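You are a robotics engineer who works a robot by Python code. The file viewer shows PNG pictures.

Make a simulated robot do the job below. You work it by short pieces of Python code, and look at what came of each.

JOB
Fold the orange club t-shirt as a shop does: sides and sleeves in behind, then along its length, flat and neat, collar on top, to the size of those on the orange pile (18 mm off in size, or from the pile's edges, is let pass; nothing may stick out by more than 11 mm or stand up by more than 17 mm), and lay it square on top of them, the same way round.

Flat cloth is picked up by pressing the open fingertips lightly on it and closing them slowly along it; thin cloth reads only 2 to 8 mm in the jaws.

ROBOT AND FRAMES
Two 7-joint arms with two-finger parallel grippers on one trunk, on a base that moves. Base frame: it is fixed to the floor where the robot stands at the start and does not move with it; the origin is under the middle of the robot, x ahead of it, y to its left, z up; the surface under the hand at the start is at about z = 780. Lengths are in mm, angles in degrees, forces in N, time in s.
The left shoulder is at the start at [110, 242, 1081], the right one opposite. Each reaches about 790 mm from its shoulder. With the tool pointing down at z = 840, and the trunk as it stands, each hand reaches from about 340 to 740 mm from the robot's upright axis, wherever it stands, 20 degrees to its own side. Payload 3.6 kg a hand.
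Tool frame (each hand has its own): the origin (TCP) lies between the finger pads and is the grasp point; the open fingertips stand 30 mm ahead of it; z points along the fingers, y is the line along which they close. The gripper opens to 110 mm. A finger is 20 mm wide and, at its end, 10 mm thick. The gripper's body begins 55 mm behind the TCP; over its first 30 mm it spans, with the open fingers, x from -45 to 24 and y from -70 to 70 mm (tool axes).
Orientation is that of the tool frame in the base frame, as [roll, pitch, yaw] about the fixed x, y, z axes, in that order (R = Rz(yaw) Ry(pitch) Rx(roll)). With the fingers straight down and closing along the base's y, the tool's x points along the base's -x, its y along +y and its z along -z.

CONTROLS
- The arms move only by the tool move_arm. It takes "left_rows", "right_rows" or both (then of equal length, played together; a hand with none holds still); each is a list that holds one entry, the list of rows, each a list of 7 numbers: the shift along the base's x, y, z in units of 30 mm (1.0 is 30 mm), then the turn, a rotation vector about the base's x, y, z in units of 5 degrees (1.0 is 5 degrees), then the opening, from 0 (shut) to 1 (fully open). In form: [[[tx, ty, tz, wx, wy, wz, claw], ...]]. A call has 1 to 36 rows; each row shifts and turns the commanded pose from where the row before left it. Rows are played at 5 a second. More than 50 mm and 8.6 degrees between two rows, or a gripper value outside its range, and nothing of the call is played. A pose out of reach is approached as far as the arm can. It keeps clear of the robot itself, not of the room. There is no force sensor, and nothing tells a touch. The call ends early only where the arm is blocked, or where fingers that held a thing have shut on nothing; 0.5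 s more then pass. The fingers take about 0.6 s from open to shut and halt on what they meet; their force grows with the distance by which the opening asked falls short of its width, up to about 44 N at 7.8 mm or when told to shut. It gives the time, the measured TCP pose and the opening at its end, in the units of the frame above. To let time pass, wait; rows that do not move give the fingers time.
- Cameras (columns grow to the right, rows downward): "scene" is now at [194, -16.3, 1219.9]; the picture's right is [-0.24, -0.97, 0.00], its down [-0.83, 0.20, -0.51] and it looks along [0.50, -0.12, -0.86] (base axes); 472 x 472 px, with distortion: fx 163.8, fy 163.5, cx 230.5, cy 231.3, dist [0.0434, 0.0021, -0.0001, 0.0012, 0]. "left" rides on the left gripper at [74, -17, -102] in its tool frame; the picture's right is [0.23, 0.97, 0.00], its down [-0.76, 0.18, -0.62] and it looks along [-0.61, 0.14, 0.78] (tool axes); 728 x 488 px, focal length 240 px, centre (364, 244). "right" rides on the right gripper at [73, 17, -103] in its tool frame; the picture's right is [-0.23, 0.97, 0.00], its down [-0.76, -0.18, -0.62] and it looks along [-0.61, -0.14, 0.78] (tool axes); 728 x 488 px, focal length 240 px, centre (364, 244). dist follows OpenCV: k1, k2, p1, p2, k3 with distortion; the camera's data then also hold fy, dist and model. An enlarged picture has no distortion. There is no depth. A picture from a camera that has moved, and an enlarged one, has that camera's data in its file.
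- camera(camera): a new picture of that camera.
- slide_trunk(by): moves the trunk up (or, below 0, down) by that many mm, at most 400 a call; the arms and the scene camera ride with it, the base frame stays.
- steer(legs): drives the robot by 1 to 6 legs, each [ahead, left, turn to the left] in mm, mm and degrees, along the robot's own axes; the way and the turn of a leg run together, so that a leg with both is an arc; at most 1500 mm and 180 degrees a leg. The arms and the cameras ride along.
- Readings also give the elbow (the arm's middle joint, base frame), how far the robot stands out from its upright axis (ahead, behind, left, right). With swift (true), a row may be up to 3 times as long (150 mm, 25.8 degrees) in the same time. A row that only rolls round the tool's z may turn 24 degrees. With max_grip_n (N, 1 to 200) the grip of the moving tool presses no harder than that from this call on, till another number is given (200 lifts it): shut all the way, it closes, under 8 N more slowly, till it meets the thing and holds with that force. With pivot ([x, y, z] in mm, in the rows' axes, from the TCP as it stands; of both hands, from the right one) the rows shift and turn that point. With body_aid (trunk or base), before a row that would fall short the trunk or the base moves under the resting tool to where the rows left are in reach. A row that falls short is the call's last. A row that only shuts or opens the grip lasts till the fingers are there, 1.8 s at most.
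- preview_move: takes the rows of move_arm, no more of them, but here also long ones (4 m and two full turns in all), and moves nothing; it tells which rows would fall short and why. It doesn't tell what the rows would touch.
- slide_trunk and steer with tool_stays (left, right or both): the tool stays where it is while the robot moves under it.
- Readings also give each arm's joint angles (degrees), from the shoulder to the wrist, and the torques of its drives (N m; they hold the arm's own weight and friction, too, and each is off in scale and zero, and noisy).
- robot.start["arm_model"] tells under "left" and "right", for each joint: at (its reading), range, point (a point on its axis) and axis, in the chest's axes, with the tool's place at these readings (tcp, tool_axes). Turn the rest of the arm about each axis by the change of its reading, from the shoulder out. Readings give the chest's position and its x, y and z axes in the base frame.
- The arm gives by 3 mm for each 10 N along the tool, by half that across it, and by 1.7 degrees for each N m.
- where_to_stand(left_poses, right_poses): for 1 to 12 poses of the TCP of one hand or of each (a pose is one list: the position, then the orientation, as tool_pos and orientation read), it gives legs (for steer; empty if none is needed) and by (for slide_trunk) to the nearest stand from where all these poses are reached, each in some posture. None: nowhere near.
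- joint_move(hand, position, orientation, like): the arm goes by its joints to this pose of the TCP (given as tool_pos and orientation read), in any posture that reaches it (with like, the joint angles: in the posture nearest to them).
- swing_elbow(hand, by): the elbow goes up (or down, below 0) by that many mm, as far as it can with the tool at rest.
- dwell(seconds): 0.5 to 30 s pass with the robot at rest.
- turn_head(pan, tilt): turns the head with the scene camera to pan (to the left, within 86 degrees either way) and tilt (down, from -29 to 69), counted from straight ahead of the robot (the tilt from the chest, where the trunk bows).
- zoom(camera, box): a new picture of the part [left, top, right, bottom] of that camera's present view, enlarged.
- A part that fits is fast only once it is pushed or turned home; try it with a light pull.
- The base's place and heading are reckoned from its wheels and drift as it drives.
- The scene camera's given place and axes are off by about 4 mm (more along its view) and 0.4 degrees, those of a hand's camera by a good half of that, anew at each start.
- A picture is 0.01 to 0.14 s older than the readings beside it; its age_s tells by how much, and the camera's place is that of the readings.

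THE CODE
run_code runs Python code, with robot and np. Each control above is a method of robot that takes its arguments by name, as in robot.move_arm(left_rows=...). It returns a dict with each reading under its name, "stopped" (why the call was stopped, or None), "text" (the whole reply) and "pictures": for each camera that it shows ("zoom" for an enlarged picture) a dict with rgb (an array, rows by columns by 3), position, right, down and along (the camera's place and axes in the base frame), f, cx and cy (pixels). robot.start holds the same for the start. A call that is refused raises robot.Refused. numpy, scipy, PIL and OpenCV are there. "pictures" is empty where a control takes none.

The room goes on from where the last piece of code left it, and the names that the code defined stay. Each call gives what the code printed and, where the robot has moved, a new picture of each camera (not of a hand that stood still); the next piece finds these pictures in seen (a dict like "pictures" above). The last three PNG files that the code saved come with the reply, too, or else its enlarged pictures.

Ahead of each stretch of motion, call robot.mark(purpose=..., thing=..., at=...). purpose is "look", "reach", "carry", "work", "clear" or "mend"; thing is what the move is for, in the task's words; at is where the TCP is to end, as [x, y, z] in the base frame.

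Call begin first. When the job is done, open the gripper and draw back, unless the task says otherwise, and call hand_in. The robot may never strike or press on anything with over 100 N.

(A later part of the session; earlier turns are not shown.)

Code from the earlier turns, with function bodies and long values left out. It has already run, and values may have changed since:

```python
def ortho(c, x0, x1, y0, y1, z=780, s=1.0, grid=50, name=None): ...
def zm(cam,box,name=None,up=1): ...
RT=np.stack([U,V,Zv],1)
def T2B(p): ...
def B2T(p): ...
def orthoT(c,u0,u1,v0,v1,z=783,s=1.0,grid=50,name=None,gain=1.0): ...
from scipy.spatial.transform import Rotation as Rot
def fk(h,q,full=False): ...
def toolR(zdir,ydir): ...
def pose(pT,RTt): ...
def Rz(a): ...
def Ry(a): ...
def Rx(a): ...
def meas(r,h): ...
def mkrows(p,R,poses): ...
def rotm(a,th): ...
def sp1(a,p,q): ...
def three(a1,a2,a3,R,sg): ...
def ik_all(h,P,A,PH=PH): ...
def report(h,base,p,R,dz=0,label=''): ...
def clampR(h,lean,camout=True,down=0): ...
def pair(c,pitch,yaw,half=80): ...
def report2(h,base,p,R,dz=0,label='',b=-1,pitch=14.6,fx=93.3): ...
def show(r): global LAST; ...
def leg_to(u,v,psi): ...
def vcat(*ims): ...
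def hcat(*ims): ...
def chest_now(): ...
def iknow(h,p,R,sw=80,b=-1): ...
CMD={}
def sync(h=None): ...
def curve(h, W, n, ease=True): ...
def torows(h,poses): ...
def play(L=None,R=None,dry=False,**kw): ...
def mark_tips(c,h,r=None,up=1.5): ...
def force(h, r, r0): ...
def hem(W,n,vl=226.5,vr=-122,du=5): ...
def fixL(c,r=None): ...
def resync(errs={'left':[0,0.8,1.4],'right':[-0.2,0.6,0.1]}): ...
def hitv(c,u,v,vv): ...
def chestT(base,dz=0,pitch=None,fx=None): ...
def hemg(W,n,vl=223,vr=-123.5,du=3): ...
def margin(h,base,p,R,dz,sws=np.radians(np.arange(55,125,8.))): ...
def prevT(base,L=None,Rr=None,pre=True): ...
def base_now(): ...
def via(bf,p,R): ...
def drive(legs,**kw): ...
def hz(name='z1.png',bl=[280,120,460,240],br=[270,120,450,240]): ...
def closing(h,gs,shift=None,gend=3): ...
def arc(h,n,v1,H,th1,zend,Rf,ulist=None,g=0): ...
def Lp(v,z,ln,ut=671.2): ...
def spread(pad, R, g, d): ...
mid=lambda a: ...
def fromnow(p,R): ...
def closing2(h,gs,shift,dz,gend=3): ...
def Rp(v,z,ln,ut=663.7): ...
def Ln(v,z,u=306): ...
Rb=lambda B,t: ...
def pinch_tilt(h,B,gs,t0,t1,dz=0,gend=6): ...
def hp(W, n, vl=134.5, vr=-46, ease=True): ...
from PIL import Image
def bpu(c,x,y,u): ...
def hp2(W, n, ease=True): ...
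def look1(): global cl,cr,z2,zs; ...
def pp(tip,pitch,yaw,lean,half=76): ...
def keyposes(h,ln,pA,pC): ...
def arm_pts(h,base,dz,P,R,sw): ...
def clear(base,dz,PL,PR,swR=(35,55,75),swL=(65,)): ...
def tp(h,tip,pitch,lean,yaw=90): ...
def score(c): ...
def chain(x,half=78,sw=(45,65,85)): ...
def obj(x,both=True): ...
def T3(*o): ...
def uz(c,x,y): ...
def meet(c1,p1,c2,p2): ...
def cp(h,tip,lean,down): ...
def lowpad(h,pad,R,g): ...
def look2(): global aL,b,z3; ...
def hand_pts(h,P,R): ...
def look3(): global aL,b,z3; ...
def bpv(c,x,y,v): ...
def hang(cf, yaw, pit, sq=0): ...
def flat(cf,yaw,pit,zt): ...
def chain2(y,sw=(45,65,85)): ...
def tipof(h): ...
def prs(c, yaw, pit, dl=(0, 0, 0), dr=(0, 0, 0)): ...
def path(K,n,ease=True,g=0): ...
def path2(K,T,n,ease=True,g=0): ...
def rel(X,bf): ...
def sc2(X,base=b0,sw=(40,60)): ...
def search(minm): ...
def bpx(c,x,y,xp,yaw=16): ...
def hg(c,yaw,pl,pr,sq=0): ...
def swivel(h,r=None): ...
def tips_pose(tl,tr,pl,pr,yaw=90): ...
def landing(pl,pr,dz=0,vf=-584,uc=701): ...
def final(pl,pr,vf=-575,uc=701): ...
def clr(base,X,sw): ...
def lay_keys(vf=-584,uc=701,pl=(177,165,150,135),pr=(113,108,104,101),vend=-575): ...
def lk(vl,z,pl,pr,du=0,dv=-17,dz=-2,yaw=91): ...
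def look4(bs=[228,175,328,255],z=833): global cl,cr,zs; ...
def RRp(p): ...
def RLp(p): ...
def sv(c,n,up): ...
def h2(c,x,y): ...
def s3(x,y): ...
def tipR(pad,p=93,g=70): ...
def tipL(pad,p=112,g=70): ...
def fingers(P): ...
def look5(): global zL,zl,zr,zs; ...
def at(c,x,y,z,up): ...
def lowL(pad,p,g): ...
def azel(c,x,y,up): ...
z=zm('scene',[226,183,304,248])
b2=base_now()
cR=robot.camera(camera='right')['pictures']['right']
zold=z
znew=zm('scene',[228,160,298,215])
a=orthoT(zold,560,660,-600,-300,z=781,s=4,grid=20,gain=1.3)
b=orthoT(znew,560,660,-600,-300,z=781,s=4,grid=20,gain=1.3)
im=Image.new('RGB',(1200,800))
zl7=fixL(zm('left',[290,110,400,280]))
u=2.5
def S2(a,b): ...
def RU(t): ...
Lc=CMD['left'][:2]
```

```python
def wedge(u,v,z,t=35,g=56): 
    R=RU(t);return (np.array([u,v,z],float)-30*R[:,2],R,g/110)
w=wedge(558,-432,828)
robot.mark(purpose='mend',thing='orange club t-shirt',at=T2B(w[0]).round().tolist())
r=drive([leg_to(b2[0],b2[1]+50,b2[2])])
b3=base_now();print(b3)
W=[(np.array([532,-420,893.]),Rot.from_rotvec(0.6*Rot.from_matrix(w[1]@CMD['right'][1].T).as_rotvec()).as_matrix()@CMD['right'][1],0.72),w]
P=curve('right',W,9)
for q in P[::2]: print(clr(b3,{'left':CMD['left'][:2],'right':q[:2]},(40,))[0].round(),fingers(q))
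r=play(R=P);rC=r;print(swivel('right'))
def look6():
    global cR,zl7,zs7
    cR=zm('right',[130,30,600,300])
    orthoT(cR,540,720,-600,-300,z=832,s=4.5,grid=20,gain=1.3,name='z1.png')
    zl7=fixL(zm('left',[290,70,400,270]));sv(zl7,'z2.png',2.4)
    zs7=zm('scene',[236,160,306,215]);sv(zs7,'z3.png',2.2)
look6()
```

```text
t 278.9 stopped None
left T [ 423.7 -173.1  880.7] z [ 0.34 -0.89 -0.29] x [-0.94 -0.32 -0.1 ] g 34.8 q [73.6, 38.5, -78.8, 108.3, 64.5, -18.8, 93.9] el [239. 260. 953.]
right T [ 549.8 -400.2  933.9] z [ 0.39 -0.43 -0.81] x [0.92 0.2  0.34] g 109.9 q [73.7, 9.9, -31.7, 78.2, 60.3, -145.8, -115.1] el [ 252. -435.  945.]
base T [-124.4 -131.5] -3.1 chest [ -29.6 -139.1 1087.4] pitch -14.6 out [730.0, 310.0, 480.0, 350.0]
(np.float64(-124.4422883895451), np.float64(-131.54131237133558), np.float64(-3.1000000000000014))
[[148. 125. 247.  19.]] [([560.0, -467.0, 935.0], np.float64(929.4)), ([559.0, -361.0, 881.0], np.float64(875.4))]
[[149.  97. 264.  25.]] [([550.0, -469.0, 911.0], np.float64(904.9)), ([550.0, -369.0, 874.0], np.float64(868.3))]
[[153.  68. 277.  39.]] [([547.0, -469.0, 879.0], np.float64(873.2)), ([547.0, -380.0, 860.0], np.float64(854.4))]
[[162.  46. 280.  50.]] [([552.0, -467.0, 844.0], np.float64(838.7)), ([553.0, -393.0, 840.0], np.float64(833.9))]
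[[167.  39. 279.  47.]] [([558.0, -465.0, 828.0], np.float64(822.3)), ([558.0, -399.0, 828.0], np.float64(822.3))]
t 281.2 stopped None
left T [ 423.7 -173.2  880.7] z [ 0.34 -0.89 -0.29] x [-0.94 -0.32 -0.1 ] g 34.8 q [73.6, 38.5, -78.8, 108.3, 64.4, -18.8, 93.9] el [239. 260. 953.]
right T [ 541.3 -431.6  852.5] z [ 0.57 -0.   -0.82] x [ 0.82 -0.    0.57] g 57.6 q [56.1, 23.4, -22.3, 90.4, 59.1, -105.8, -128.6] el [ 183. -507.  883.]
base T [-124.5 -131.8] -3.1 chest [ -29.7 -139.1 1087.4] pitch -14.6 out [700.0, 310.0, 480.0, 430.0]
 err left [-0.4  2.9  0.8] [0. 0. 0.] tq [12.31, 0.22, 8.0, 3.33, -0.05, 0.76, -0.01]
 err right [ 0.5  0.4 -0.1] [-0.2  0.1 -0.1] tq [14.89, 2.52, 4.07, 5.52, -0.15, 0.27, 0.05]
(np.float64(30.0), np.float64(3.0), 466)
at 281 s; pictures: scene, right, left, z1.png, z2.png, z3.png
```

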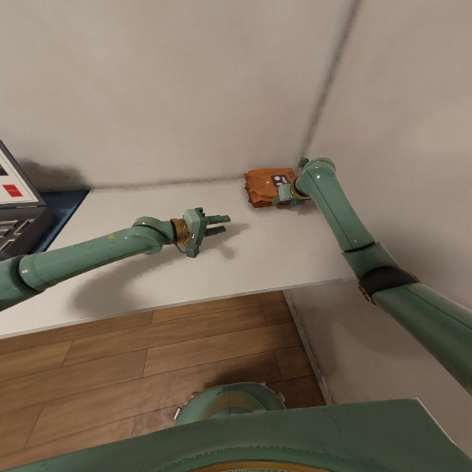

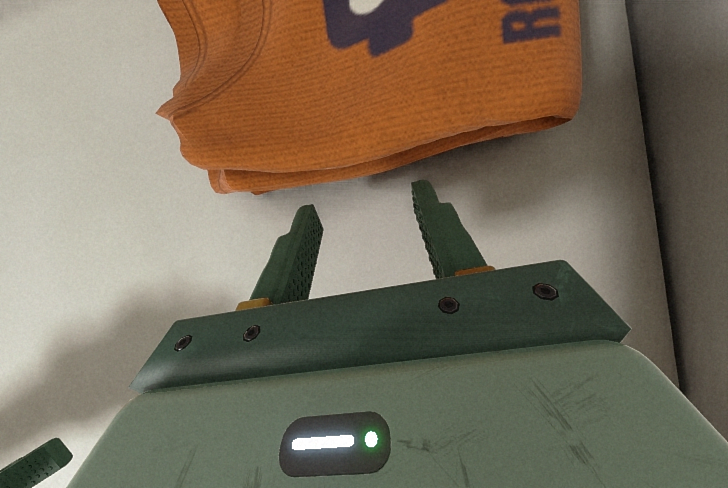

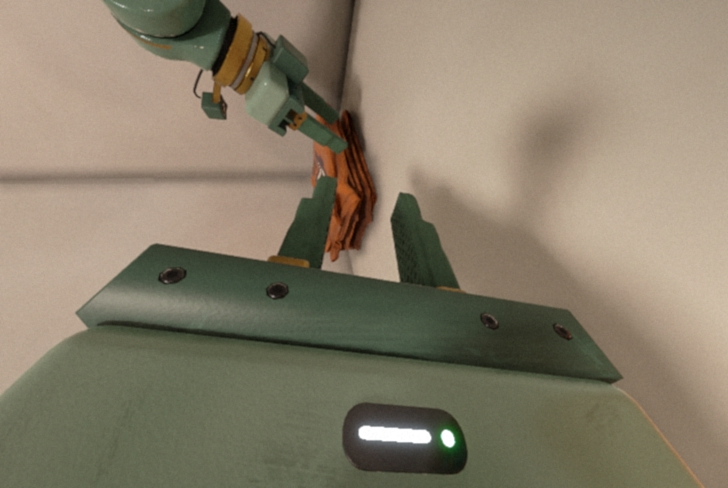

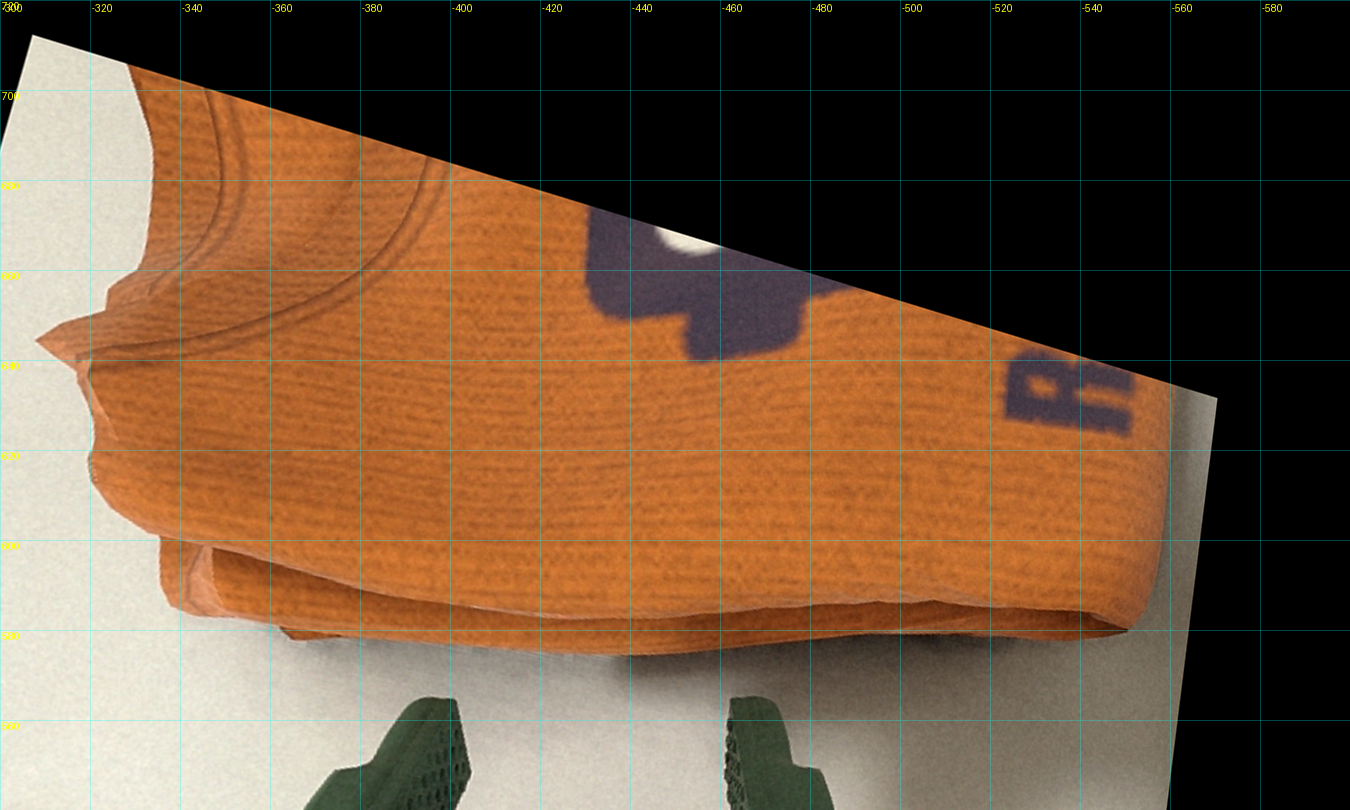

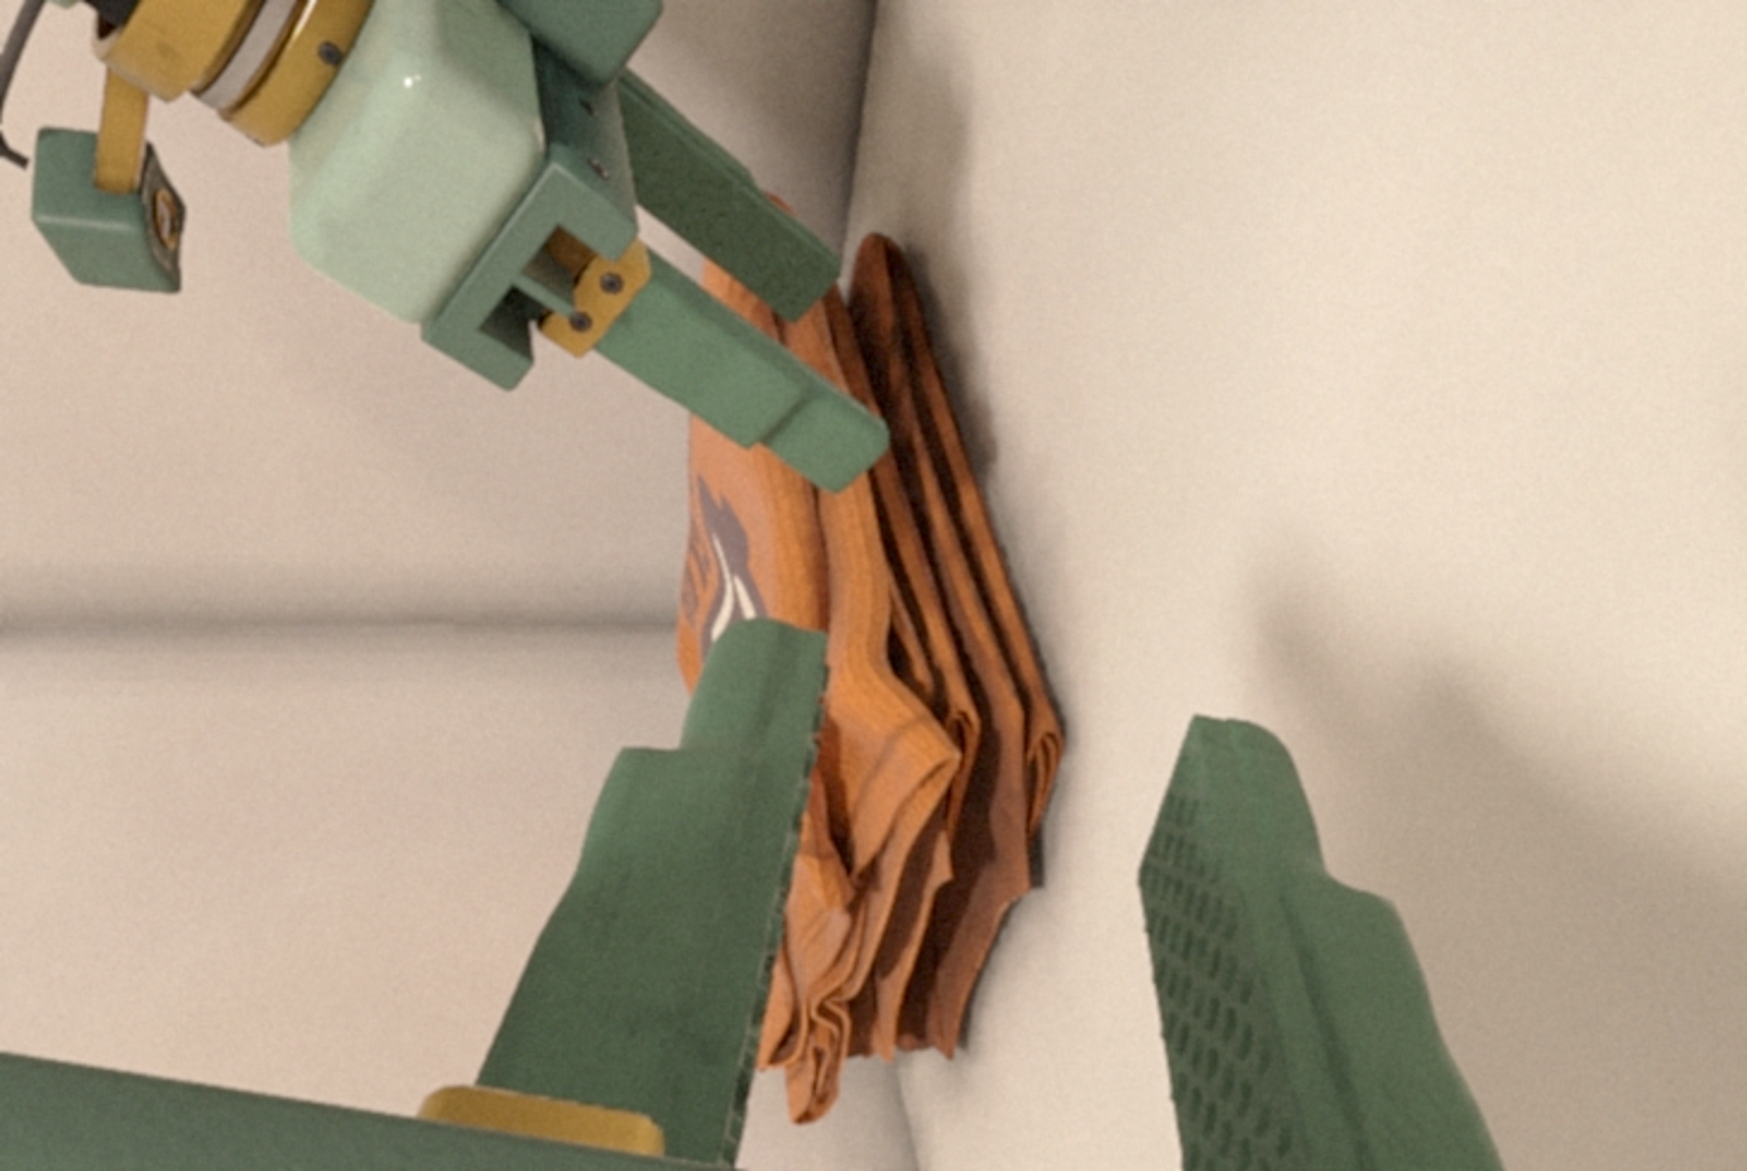

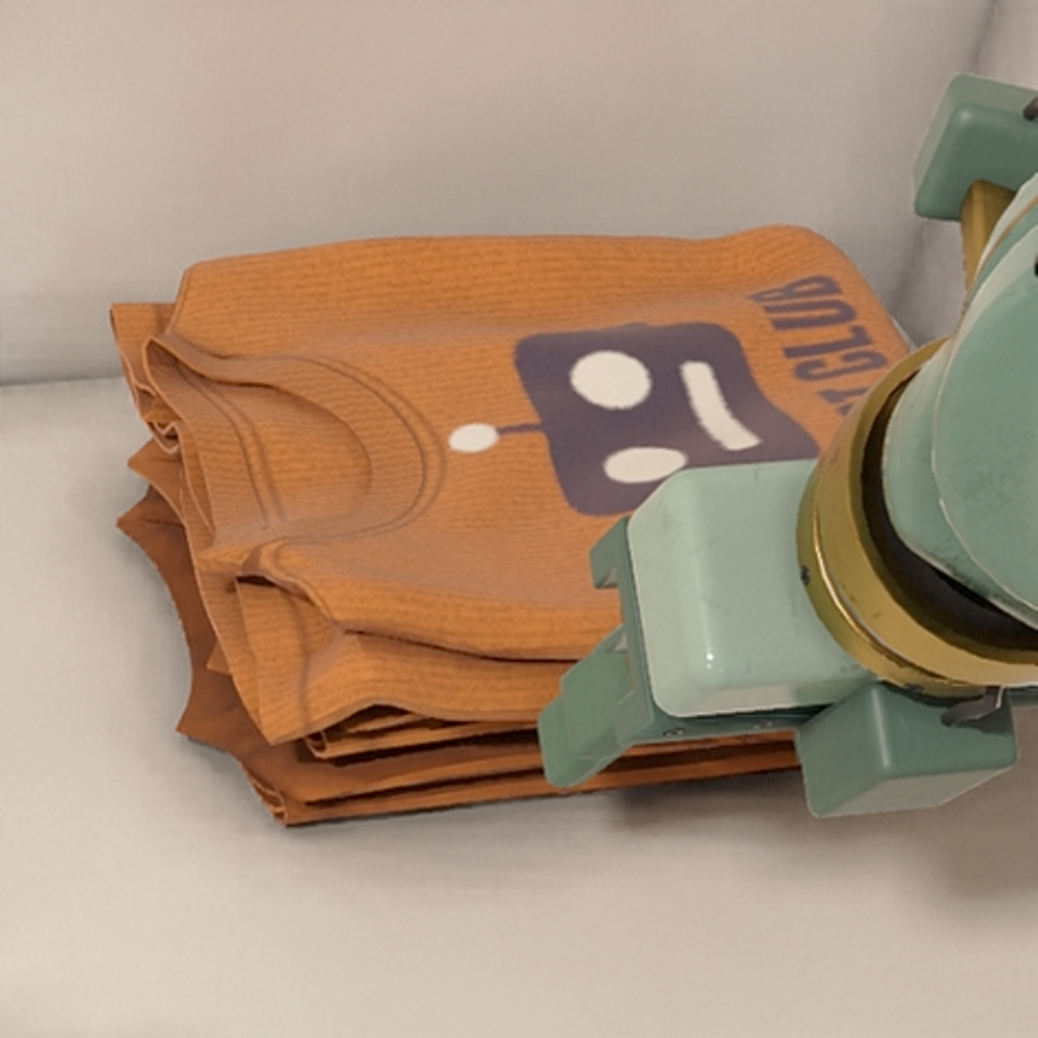

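```python
zsA=zs7
w=wedge(588,-432,828)
robot.mark(purpose='mend',thing='orange club t-shirt',at=T2B(w[0]).round().tolist())
r=play(R=curve('right',[w],9));print('F',force('right',r,rC))
look6()
```

```text
t 283.3 stopped None
left T [ 423.6 -173.2  880.8] z [ 0.34 -0.89 -0.29] x [-0.94 -0.32 -0.1 ] g 34.8 q [73.6, 38.5, -78.8, 108.3, 64.4, -18.8, 93.9] el [239. 260. 953.]
right T [ 570.9 -432.1  852.3] z [ 0.57 -0.   -0.82] x [ 0.82 -0.    0.57] g 55.7 q [61.0, 21.3, -23.9, 81.0, 57.0, -100.8, -133.0] el [ 202. -496.  899.]
base T [-124.5 -131.8] -3.1 chest [ -29.7 -139.1 1087.4] pitch -14.6 out [730.0, 310.0, 480.0, 420.0]
 err left [-0.5  2.8  0.9] [0. 0. 0.] tq [12.85, 0.5, 7.97, 3.38, -0.04, 0.75, 0.0]
 err right [ 0.1 -0.1 -0.3] [ 0.   0.3 -0.1] tq [16.07, 2.46, 3.85, 5.69, -0.18, 0.38, 0.03]
F [-0.5 -0.1 -1. ]
at 283 s; pictures: scene, right, z1.png, z2.png, z3.png
```

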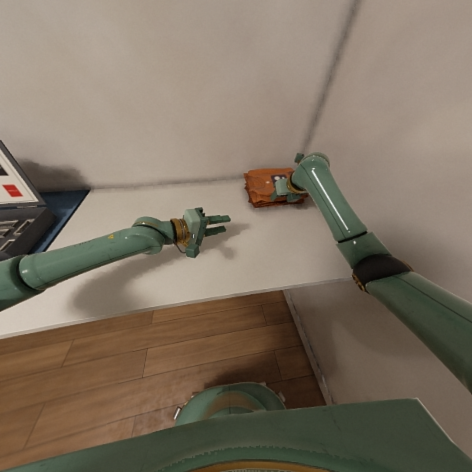

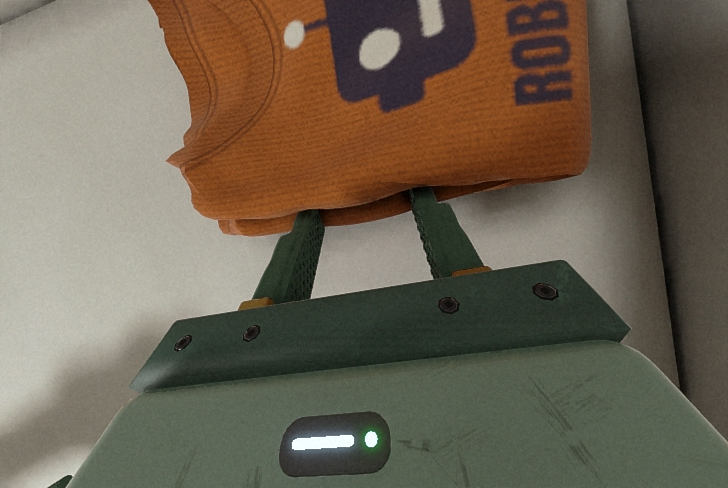

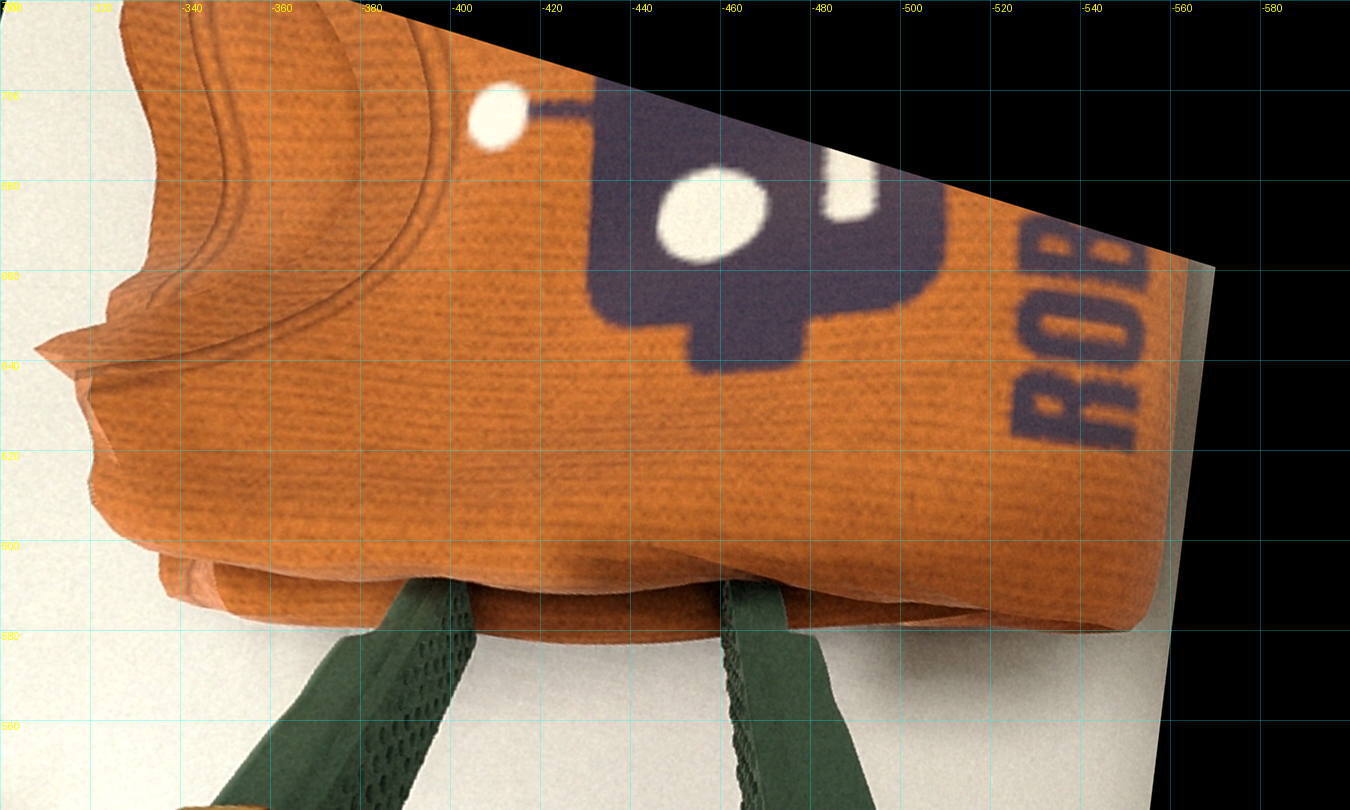

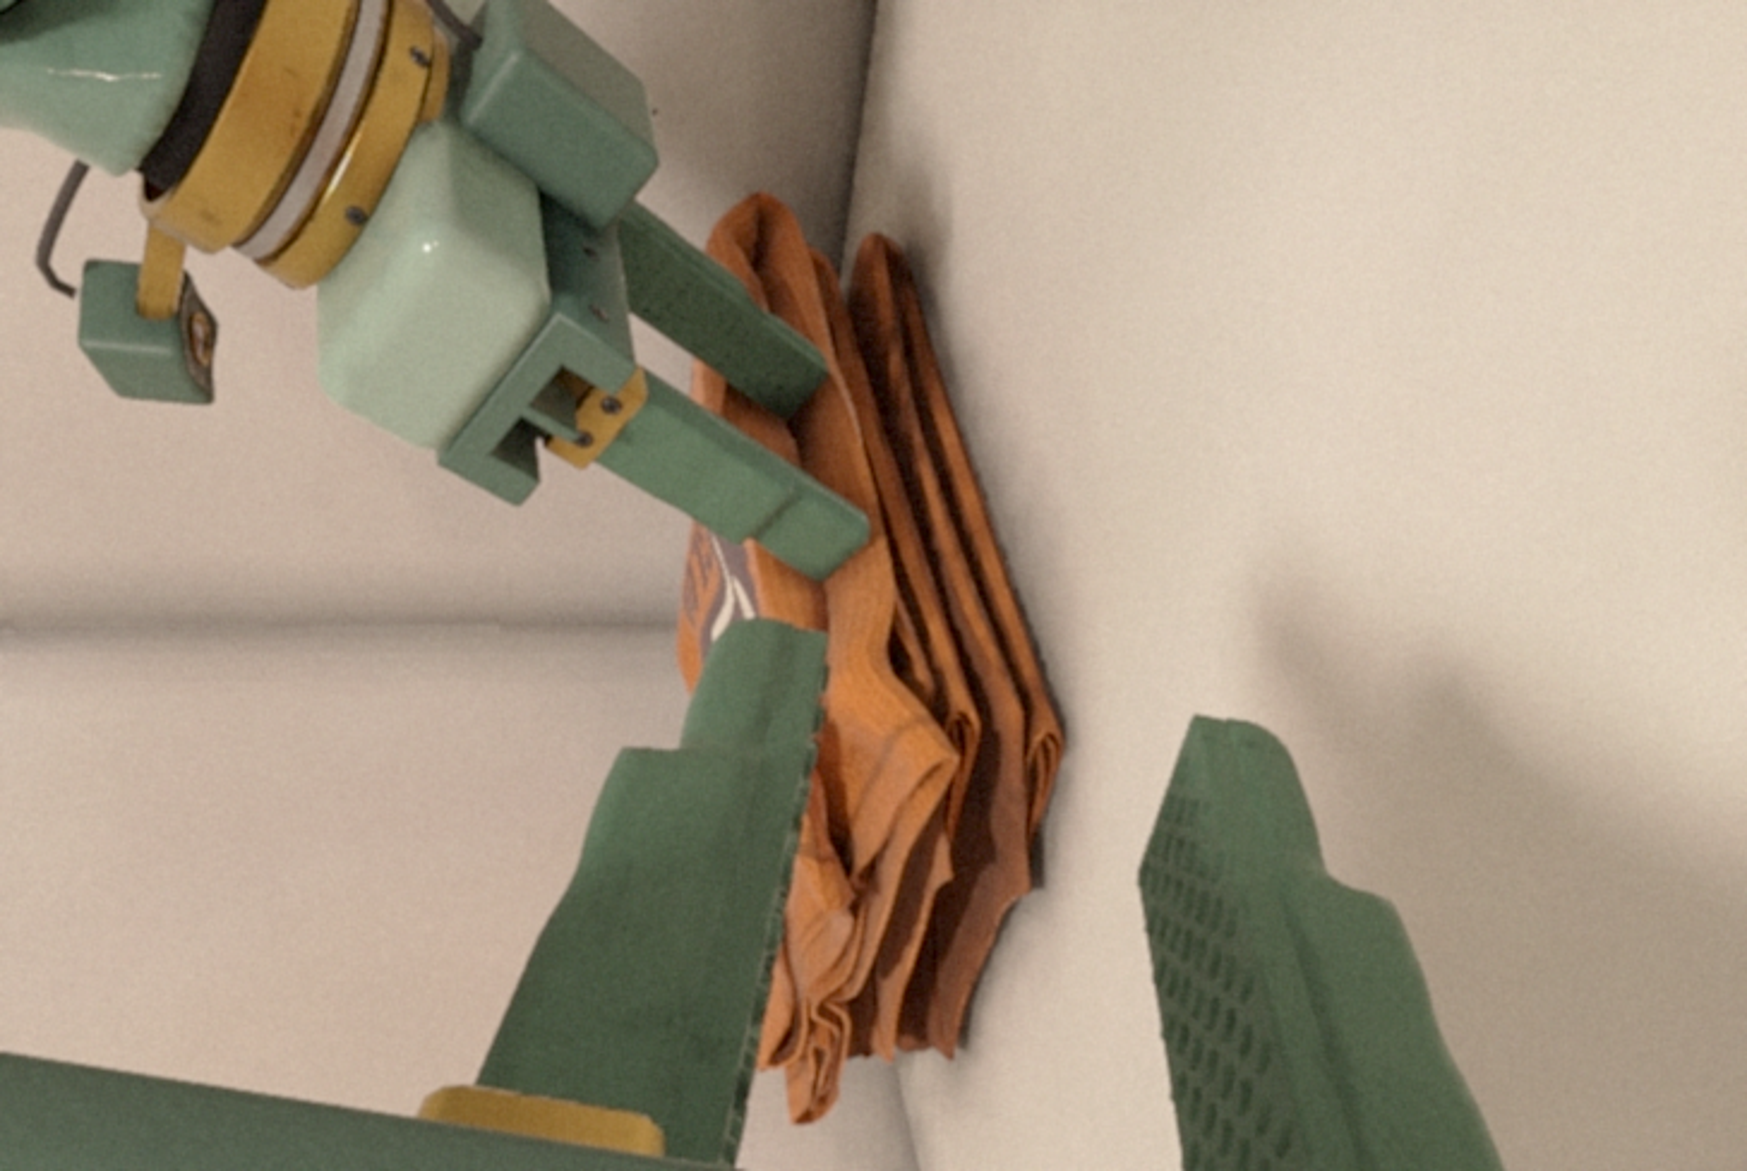

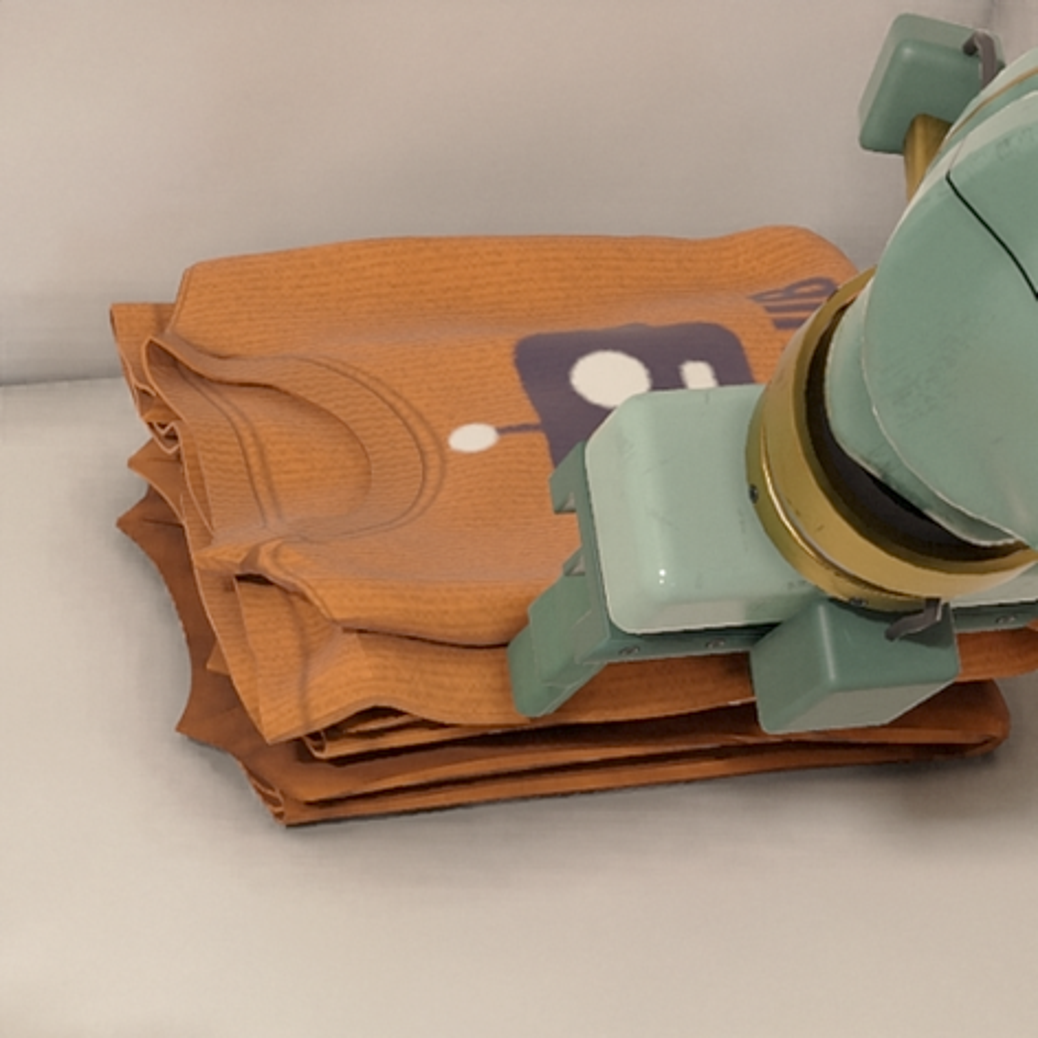

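```python
def wedgeC(u,v,z,t=35,g=56):
    R=RU(t);return (np.array([u,v,z],float)+10*R[:,0]-30*R[:,2],R,g/110)
W=[wedgeC(586,-432,823,47),wedgeC(598,-432,822,57)]
P=curve('right',W,9)
for q in P[::4]: print(clr(b3,{'left':CMD['left'][:2],'right':q[:2]},(30,36))[0].round().tolist())
robot.mark(purpose='mend',thing='orange club t-shirt',at=T2B(W[-1][0]).round().tolist())
r=play(R=P);print('F',force('right',r,rC),swivel('right'))
look6()
```

```text
[[178.0, 75.0, 250.0, 38.0], [178.0, 61.0, 250.0, 41.0]]
[[173.0, 68.0, 246.0, 34.0], [173.0, 52.0, 246.0, 38.0]]
[[172.0, 68.0, 237.0, 31.0], [172.0, 52.0, 237.0, 35.0]]
t 285.6 stopped None
left T [ 423.4 -173.2  880.8] z [ 0.34 -0.89 -0.29] x [-0.94 -0.32 -0.1 ] g 34.8 q [73.6, 38.5, -78.9, 108.3, 64.5, -18.8, 93.9] el [239. 260. 953.]
right T [ 577.5 -431.5  846.9] z [ 0.84 -0.   -0.54] x [0.54 0.   0.84] g 55.7 q [49.3, 24.8, -24.0, 90.5, 35.1, -69.6, -138.4] el [ 155. -512.  861.]
base T [-124.5 -131.8] -3.1 chest [ -30.1 -139.1 1087.7] pitch -14.5 out [750.0, 310.0, 480.0, 440.0]
 err left [-0.7  2.8  0.9] [0. 0. 0.] tq [12.24, 0.07, 7.83, 3.52, -0.09, 0.7, 0.03]
 err right [-0.8  0.5  0.2] [-0.2 -0.  -0.2] tq [14.22, 2.56, 3.88, 5.72, -0.16, 0.7, 0.05]
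F [-3.2 -0.8  0.5] (np.float64(34.0), np.float64(3.0), 465)
at 286 s; pictures: scene, right, z1.png, z2.png, z3.png
```

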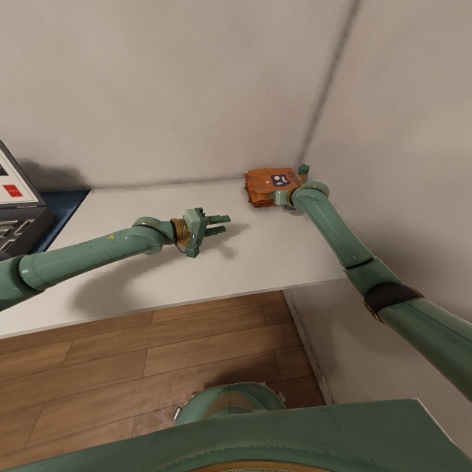

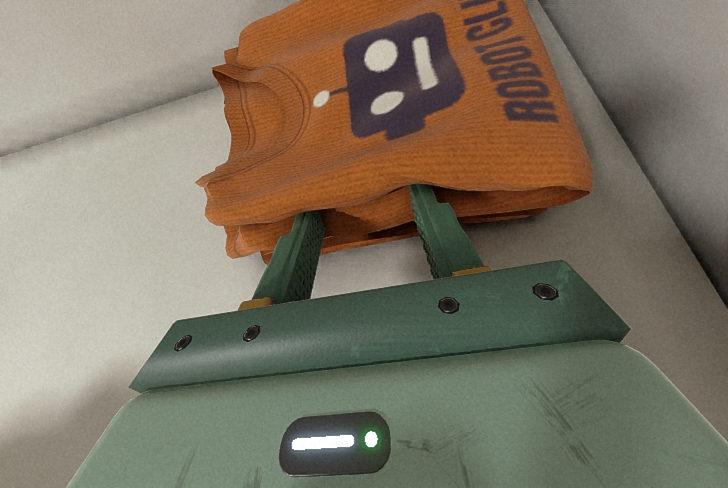

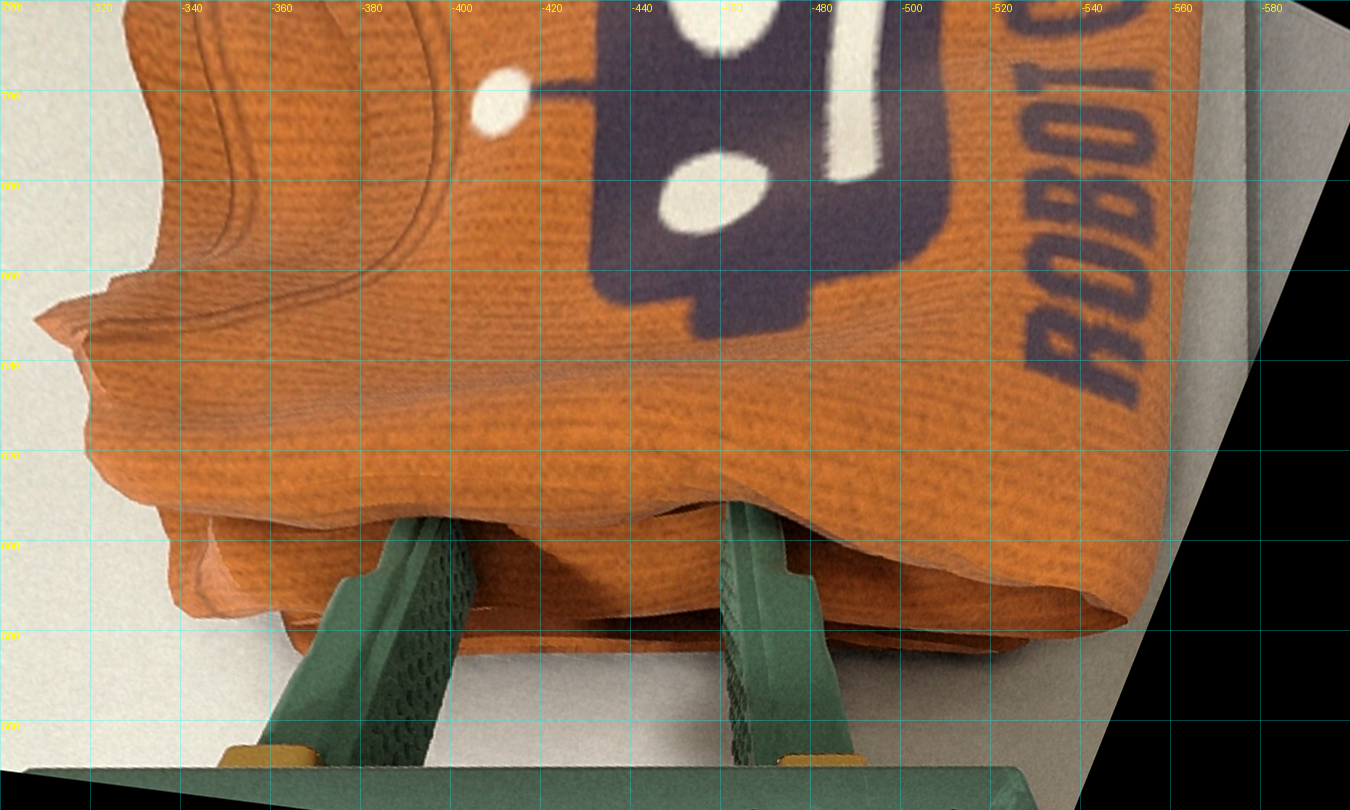

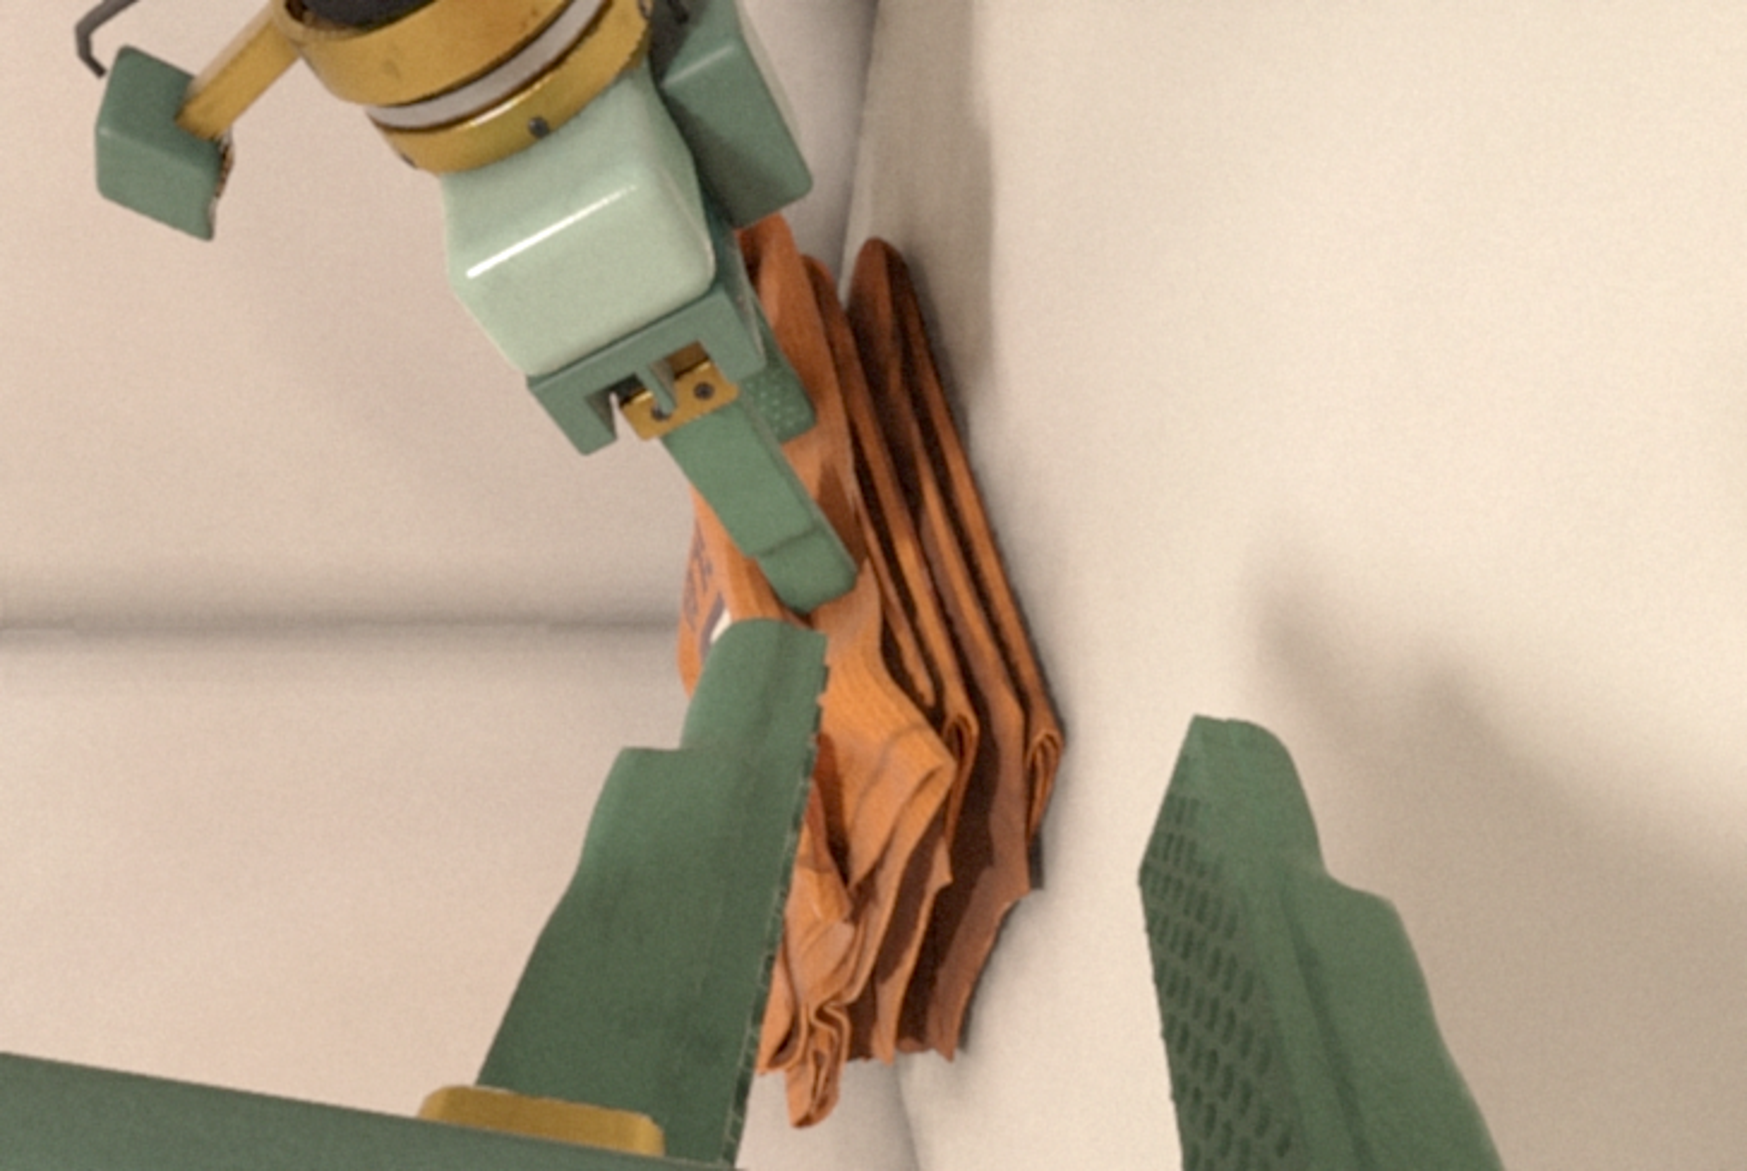

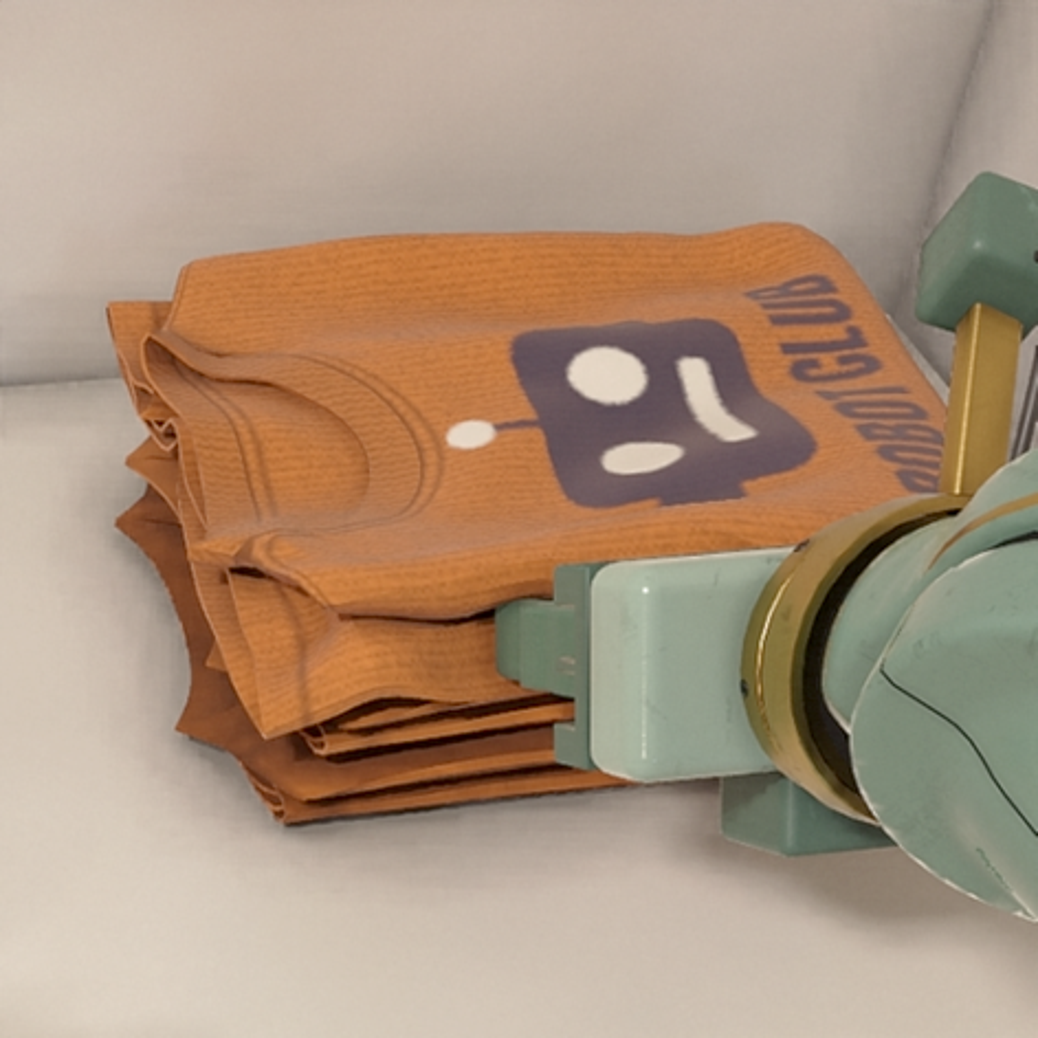

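```python
rD=r
w=wedgeC(605,-432,822,57)
robot.mark(purpose='mend',thing='orange club t-shirt',at=T2B(w[0]).round().tolist())
r=play(R=curve('right',[w],4));print('F',force('right',r,rD),swivel('right'))
look6()
z=zm('right',[200,130,600,290]);sv(z,'z2.png',2.2)
```

```text
t 286.7 stopped None
left T [ 423.4 -173.1  880.9] z [ 0.34 -0.89 -0.29] x [-0.94 -0.32 -0.1 ] g 34.8 q [73.6, 38.5, -78.8, 108.3, 64.5, -18.8, 93.9] el [239. 260. 953.]
right T [ 585.  -431.3  846.8] z [ 0.84 -0.   -0.54] x [0.54 0.   0.84] g 55.7 q [50.5, 24.3, -24.5, 88.4, 35.0, -68.5, -139.2] el [ 160. -510.  864.]
base T [-124.5 -131.8] -3.1 chest [ -30.1 -139.  1087.7] pitch -14.5 out [750.0, 310.0, 480.0, 430.0]
 err left [-0.7  2.9  1. ] [0. 0. 0.] tq [12.64, 0.43, 7.78, 3.31, -0.06, 0.77, -0.02]
 err right [-0.3  0.7  0.1] [-0.2 -0.  -0.1] tq [14.54, 2.73, 3.85, 5.35, -0.2, 0.55, 0.05]
F [-0.1  0.5  0.3] (np.float64(34.0), np.float64(2.0), 472)
at 287 s; pictures: scene, right, z1.png, z3.png, z2.png
```

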